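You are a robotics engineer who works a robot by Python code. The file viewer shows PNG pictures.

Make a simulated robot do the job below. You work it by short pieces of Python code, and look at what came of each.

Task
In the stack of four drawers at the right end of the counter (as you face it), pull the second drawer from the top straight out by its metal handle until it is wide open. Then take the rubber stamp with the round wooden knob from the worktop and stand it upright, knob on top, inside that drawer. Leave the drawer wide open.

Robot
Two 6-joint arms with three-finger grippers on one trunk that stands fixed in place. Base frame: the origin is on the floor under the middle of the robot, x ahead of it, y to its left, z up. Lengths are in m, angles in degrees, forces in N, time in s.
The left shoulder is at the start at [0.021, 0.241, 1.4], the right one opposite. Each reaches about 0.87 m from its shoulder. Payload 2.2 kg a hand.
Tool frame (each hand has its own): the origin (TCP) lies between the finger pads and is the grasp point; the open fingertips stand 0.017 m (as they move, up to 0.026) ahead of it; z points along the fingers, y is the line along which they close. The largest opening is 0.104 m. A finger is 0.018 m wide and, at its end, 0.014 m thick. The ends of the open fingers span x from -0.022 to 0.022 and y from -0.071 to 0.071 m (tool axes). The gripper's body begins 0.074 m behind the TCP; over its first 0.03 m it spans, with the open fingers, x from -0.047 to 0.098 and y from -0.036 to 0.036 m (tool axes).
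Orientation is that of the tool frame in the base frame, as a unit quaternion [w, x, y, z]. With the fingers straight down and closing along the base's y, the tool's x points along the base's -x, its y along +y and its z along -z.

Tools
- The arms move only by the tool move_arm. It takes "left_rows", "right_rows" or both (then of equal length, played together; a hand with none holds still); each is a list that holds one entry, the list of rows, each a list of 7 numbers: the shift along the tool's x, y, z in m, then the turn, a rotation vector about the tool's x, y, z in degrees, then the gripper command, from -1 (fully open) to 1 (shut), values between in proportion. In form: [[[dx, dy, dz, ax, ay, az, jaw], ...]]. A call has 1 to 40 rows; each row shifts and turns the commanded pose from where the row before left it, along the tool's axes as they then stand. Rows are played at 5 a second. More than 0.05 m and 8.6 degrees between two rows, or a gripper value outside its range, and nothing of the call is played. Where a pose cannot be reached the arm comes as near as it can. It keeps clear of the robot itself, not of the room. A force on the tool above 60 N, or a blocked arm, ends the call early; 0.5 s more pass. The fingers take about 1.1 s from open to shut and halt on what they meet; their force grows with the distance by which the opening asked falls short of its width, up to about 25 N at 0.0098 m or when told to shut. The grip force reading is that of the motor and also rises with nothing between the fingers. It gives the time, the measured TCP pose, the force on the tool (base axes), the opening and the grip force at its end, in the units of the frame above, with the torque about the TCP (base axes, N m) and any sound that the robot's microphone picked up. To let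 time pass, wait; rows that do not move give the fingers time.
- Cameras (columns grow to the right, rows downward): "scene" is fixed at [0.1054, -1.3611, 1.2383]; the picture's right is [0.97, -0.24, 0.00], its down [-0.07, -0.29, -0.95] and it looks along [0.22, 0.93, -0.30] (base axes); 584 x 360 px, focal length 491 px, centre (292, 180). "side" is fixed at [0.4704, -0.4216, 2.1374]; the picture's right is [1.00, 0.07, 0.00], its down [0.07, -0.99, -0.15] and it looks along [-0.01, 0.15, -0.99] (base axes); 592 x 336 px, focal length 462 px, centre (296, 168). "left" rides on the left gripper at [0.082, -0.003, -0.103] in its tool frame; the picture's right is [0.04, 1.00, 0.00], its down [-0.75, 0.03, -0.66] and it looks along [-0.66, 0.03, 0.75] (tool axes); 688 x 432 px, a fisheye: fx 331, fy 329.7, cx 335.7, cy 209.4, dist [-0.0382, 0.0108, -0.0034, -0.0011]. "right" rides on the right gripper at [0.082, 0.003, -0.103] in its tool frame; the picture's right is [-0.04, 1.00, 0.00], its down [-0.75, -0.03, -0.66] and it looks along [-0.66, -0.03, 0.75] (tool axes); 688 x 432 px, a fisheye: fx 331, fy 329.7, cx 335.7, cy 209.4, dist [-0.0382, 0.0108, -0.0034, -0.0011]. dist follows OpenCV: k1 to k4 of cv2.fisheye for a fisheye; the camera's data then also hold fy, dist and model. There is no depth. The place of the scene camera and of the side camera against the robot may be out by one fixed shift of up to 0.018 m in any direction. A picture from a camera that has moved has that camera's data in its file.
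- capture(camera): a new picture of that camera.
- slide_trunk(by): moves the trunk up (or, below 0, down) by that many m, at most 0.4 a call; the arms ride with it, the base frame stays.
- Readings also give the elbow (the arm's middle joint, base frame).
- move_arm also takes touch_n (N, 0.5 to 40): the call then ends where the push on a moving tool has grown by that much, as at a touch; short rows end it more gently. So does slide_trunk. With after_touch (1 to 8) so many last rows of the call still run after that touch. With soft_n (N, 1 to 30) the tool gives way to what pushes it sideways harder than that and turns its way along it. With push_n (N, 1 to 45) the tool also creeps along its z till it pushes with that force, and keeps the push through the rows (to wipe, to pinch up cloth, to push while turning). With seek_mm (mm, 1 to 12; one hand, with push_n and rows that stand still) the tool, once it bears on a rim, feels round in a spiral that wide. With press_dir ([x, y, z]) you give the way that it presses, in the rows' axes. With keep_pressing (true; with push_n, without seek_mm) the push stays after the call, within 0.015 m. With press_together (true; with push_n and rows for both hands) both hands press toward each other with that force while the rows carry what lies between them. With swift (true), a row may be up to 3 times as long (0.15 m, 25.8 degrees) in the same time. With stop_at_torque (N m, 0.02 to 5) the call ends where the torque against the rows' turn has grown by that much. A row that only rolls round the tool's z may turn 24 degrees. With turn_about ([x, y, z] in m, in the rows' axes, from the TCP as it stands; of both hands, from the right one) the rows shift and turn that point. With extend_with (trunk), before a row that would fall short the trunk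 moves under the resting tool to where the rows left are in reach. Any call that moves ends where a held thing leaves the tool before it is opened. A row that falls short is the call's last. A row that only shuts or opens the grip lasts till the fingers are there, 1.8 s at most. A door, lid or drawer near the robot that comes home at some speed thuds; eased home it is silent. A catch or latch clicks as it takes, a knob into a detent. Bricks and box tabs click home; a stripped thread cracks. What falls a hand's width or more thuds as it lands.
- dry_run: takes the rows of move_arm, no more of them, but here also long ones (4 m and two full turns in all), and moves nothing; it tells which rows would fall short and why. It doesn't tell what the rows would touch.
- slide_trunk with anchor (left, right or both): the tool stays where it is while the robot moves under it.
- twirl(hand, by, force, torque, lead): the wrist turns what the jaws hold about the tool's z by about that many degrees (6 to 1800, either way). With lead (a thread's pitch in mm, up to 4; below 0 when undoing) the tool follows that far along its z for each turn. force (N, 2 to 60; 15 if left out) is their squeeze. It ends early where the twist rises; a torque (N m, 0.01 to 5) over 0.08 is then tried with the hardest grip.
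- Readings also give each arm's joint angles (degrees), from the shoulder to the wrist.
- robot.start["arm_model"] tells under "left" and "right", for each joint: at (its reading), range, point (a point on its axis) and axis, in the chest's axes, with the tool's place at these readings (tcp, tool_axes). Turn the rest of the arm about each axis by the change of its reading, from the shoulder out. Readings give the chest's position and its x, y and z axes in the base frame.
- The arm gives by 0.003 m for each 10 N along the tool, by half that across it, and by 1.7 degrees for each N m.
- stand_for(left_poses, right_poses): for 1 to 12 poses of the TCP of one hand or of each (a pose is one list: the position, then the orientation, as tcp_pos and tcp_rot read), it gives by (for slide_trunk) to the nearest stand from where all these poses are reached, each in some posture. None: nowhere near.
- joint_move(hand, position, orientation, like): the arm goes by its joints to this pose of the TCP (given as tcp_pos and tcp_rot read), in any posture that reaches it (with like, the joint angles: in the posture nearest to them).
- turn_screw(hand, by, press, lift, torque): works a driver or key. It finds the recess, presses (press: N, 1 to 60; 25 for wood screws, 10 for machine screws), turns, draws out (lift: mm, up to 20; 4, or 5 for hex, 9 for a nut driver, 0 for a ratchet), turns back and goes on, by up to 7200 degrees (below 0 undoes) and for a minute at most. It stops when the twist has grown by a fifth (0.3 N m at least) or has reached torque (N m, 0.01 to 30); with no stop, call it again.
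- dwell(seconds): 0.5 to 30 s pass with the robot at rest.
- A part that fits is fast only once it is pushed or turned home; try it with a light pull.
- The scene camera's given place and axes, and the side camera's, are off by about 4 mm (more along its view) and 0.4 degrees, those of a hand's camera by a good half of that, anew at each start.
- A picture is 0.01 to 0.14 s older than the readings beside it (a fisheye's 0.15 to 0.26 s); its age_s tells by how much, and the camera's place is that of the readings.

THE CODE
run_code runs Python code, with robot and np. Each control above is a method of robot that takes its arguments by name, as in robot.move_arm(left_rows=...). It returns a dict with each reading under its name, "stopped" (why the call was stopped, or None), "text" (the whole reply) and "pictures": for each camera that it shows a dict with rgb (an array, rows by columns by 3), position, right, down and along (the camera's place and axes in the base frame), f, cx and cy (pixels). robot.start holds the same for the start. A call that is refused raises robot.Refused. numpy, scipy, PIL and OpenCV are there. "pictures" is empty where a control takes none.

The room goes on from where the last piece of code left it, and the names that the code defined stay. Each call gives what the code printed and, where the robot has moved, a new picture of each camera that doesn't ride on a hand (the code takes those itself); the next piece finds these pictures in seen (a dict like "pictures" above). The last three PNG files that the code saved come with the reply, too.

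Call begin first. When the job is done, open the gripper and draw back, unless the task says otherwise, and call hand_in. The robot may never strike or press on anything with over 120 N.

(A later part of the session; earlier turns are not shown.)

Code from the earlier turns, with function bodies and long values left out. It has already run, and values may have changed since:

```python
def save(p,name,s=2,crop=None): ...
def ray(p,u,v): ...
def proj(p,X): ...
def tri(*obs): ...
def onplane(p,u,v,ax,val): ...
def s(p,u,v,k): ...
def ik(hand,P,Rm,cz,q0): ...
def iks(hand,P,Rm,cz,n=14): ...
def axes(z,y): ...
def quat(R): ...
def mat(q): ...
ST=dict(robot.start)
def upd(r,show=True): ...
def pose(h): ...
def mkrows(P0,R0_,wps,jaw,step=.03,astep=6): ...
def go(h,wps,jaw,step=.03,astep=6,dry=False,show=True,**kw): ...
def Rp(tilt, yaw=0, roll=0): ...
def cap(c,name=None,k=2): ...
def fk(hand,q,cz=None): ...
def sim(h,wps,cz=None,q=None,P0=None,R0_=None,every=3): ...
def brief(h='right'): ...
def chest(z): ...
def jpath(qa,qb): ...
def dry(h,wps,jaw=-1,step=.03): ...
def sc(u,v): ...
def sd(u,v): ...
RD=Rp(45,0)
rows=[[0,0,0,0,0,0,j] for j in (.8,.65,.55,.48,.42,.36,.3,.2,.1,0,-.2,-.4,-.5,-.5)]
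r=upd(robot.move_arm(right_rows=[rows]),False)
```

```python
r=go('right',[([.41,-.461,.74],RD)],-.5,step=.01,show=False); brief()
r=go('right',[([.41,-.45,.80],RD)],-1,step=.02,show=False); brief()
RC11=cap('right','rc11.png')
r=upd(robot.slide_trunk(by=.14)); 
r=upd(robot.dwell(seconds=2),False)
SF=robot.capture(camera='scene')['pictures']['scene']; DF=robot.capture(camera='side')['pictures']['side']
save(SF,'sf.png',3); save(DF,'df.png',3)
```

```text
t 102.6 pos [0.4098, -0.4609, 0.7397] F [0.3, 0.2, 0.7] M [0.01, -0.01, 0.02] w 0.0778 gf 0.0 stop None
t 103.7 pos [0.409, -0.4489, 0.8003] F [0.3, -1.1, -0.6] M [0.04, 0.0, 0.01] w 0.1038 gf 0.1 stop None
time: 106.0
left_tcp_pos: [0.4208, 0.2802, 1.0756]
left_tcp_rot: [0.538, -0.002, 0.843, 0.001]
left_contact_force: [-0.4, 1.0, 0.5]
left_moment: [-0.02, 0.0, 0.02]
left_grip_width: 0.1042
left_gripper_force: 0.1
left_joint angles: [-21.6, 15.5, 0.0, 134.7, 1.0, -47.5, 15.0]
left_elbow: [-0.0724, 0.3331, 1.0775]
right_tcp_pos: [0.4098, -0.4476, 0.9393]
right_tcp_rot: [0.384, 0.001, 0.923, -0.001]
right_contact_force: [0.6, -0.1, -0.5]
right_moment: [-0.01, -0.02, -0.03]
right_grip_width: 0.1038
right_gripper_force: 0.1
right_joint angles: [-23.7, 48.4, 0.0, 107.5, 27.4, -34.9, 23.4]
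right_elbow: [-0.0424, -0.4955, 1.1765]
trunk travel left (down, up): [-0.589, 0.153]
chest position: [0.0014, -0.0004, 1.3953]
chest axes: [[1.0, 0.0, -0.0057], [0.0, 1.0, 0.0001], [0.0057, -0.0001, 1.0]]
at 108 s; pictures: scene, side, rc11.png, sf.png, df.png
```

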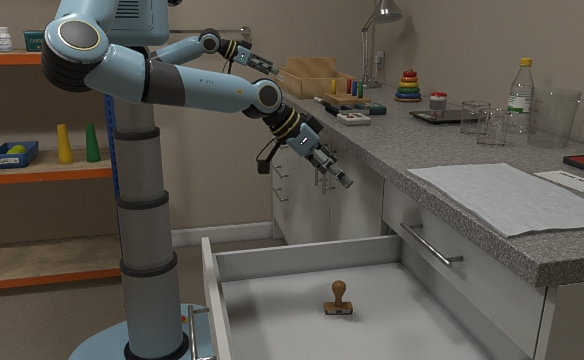

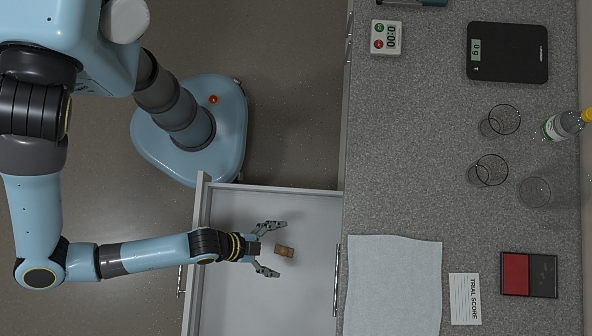

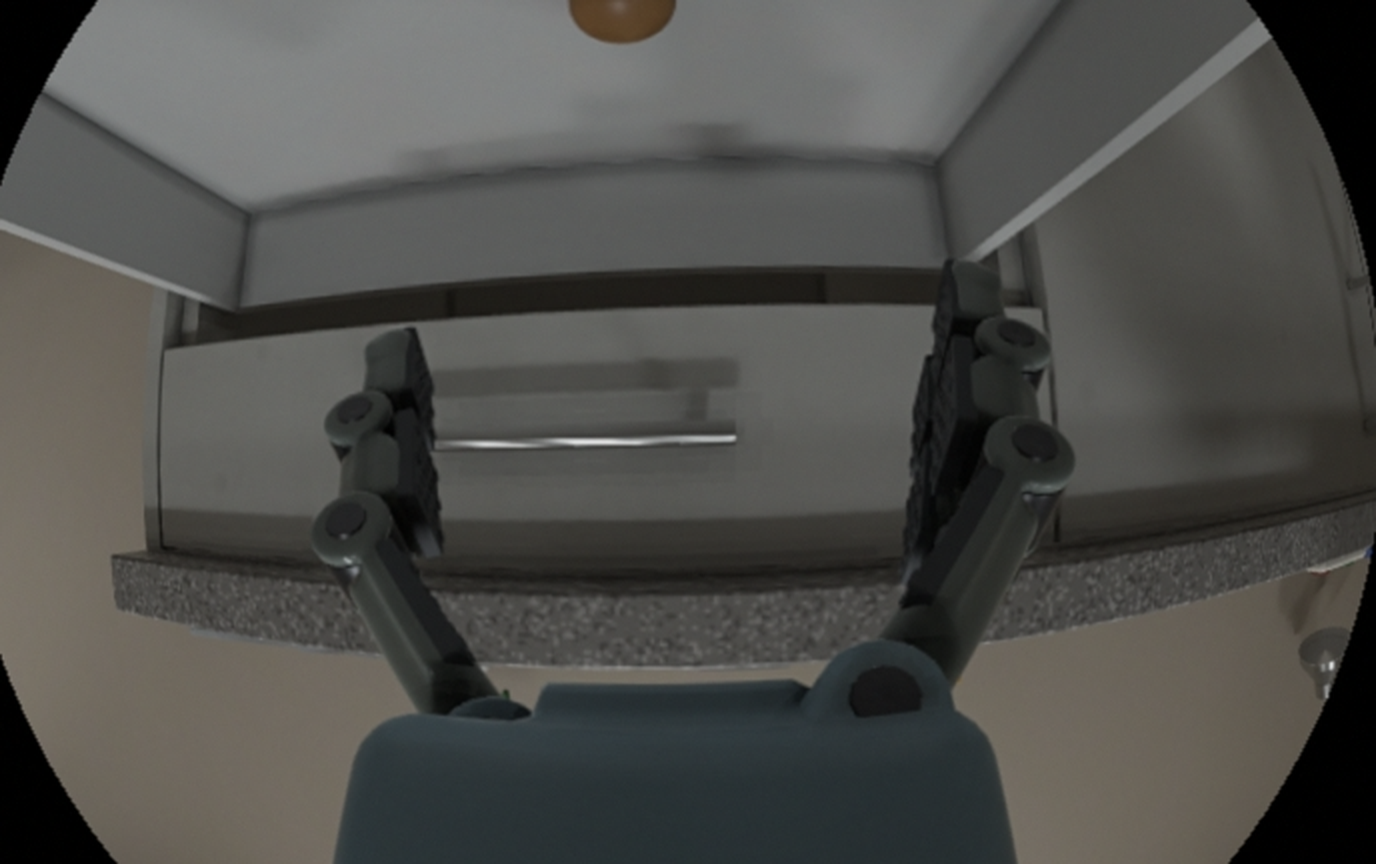

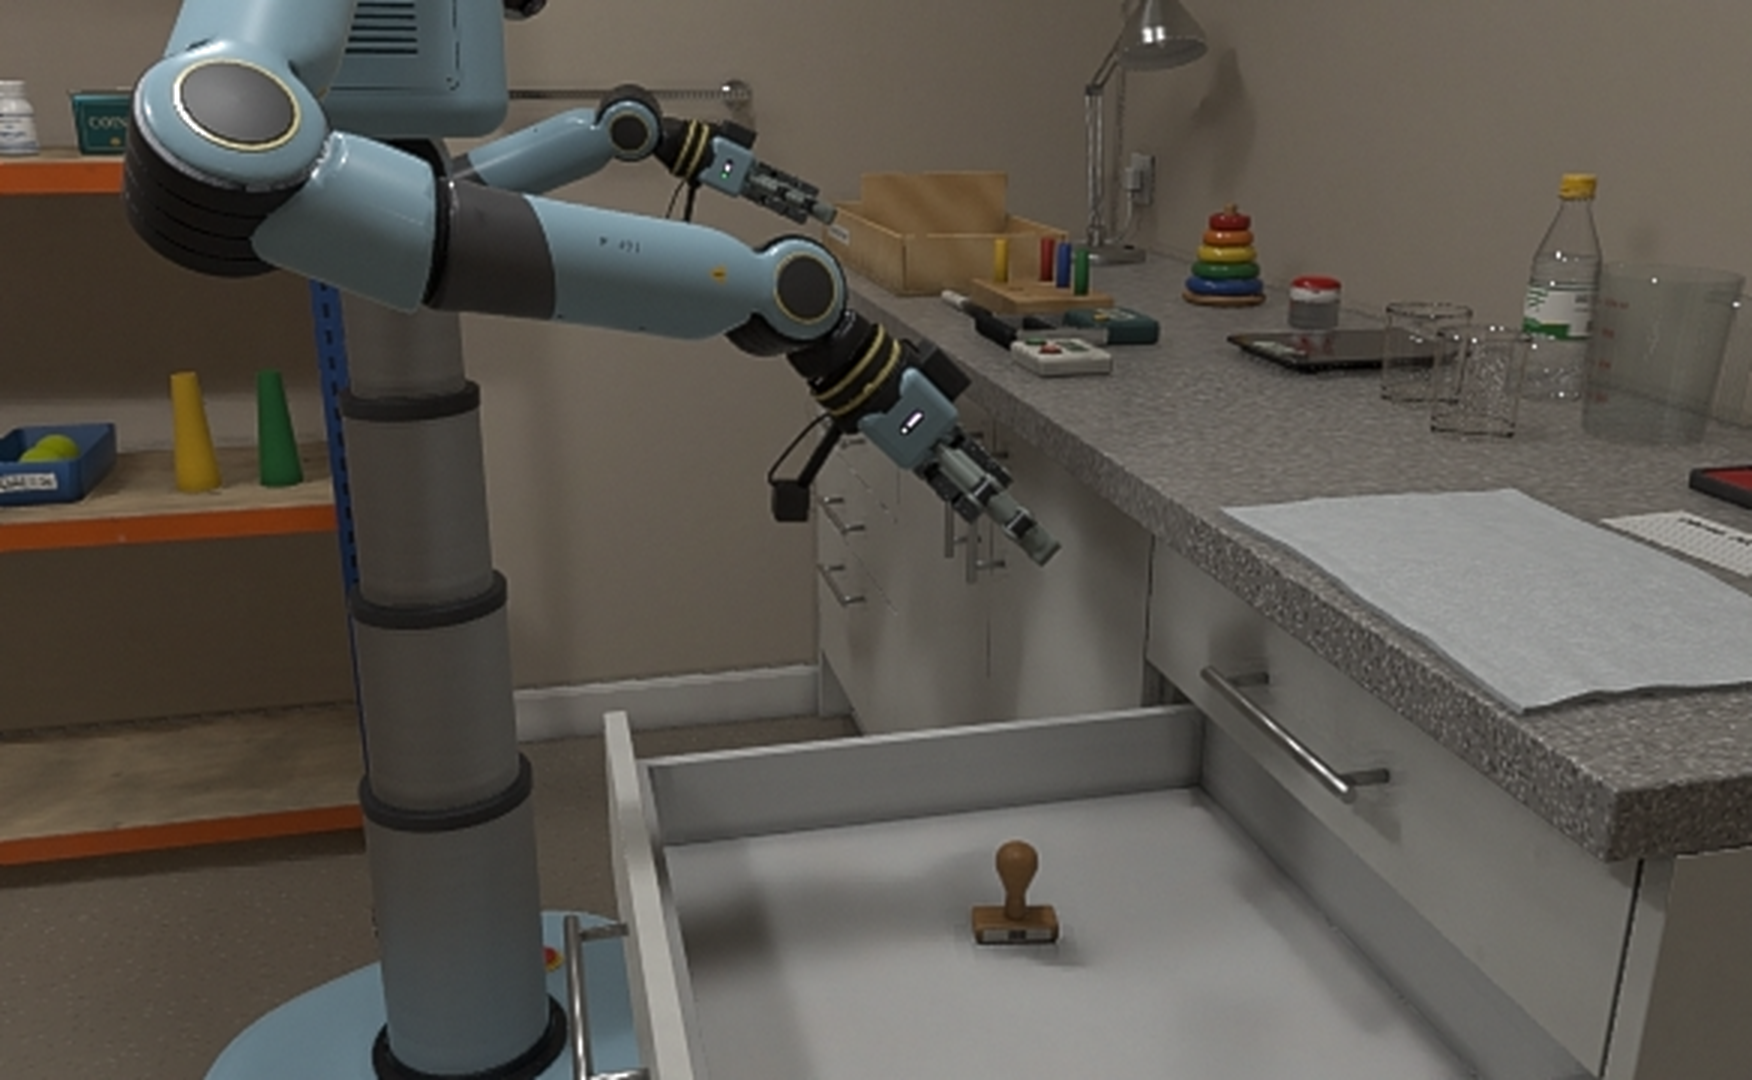

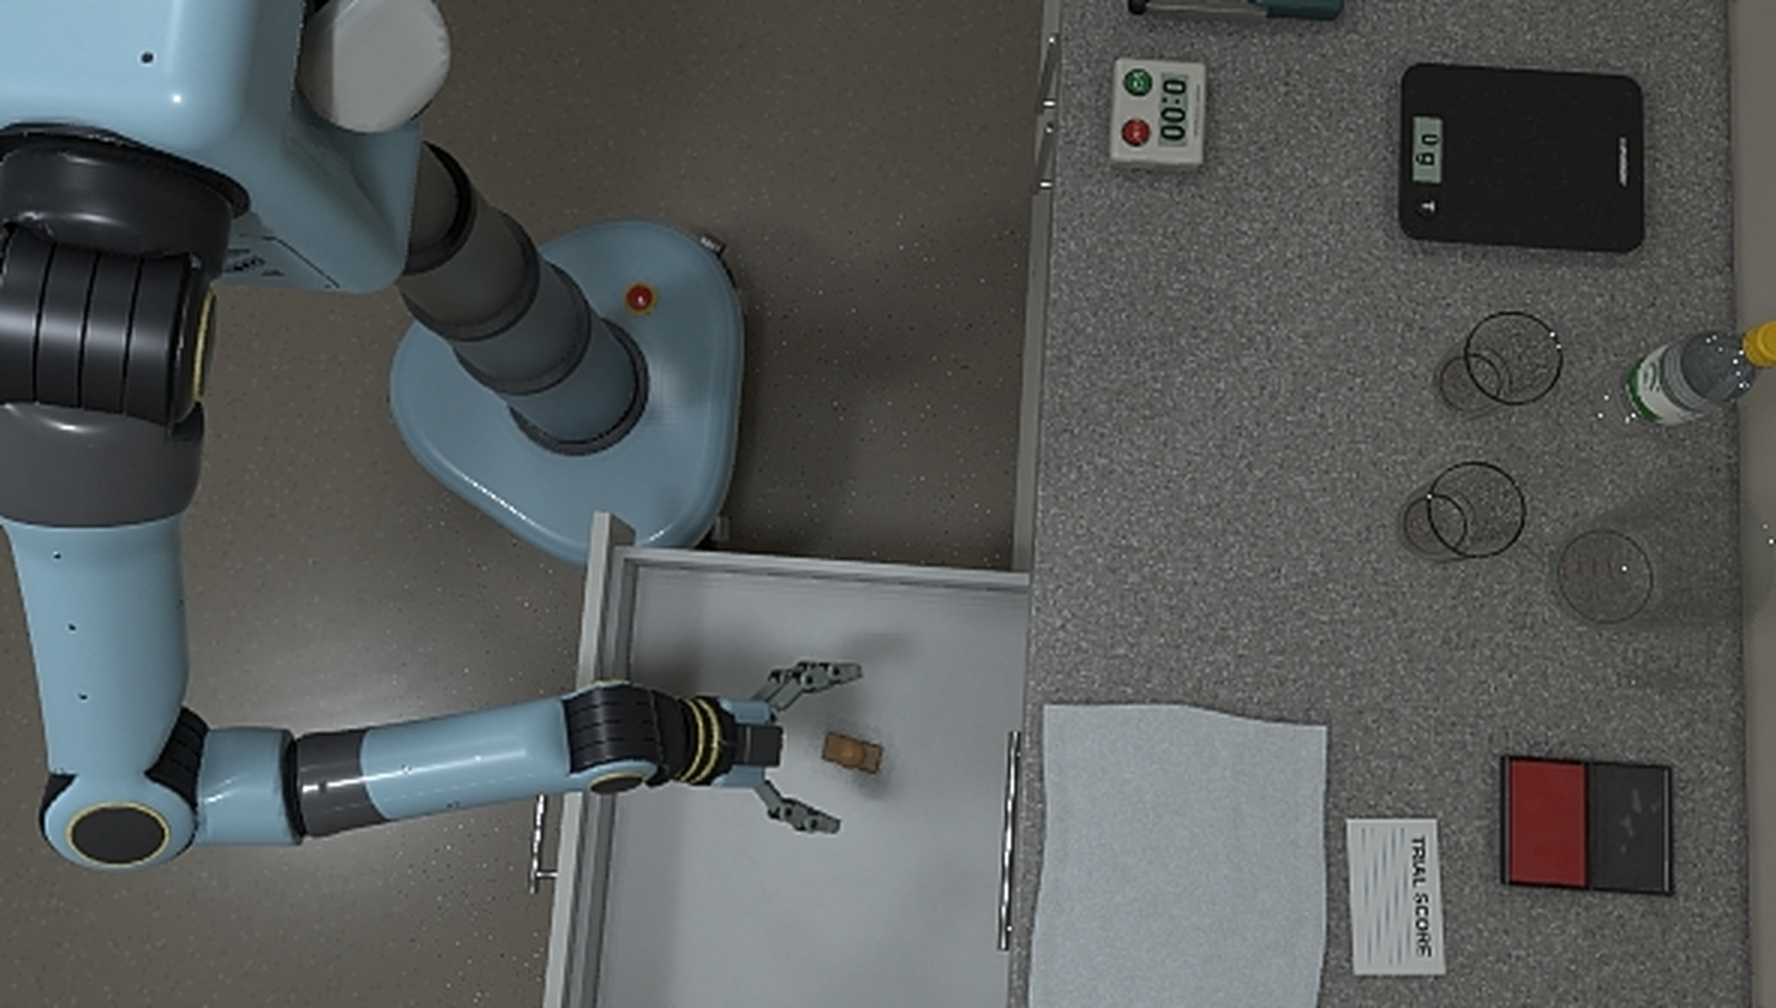

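Request:
hand_in()

```text
Handed in.
```

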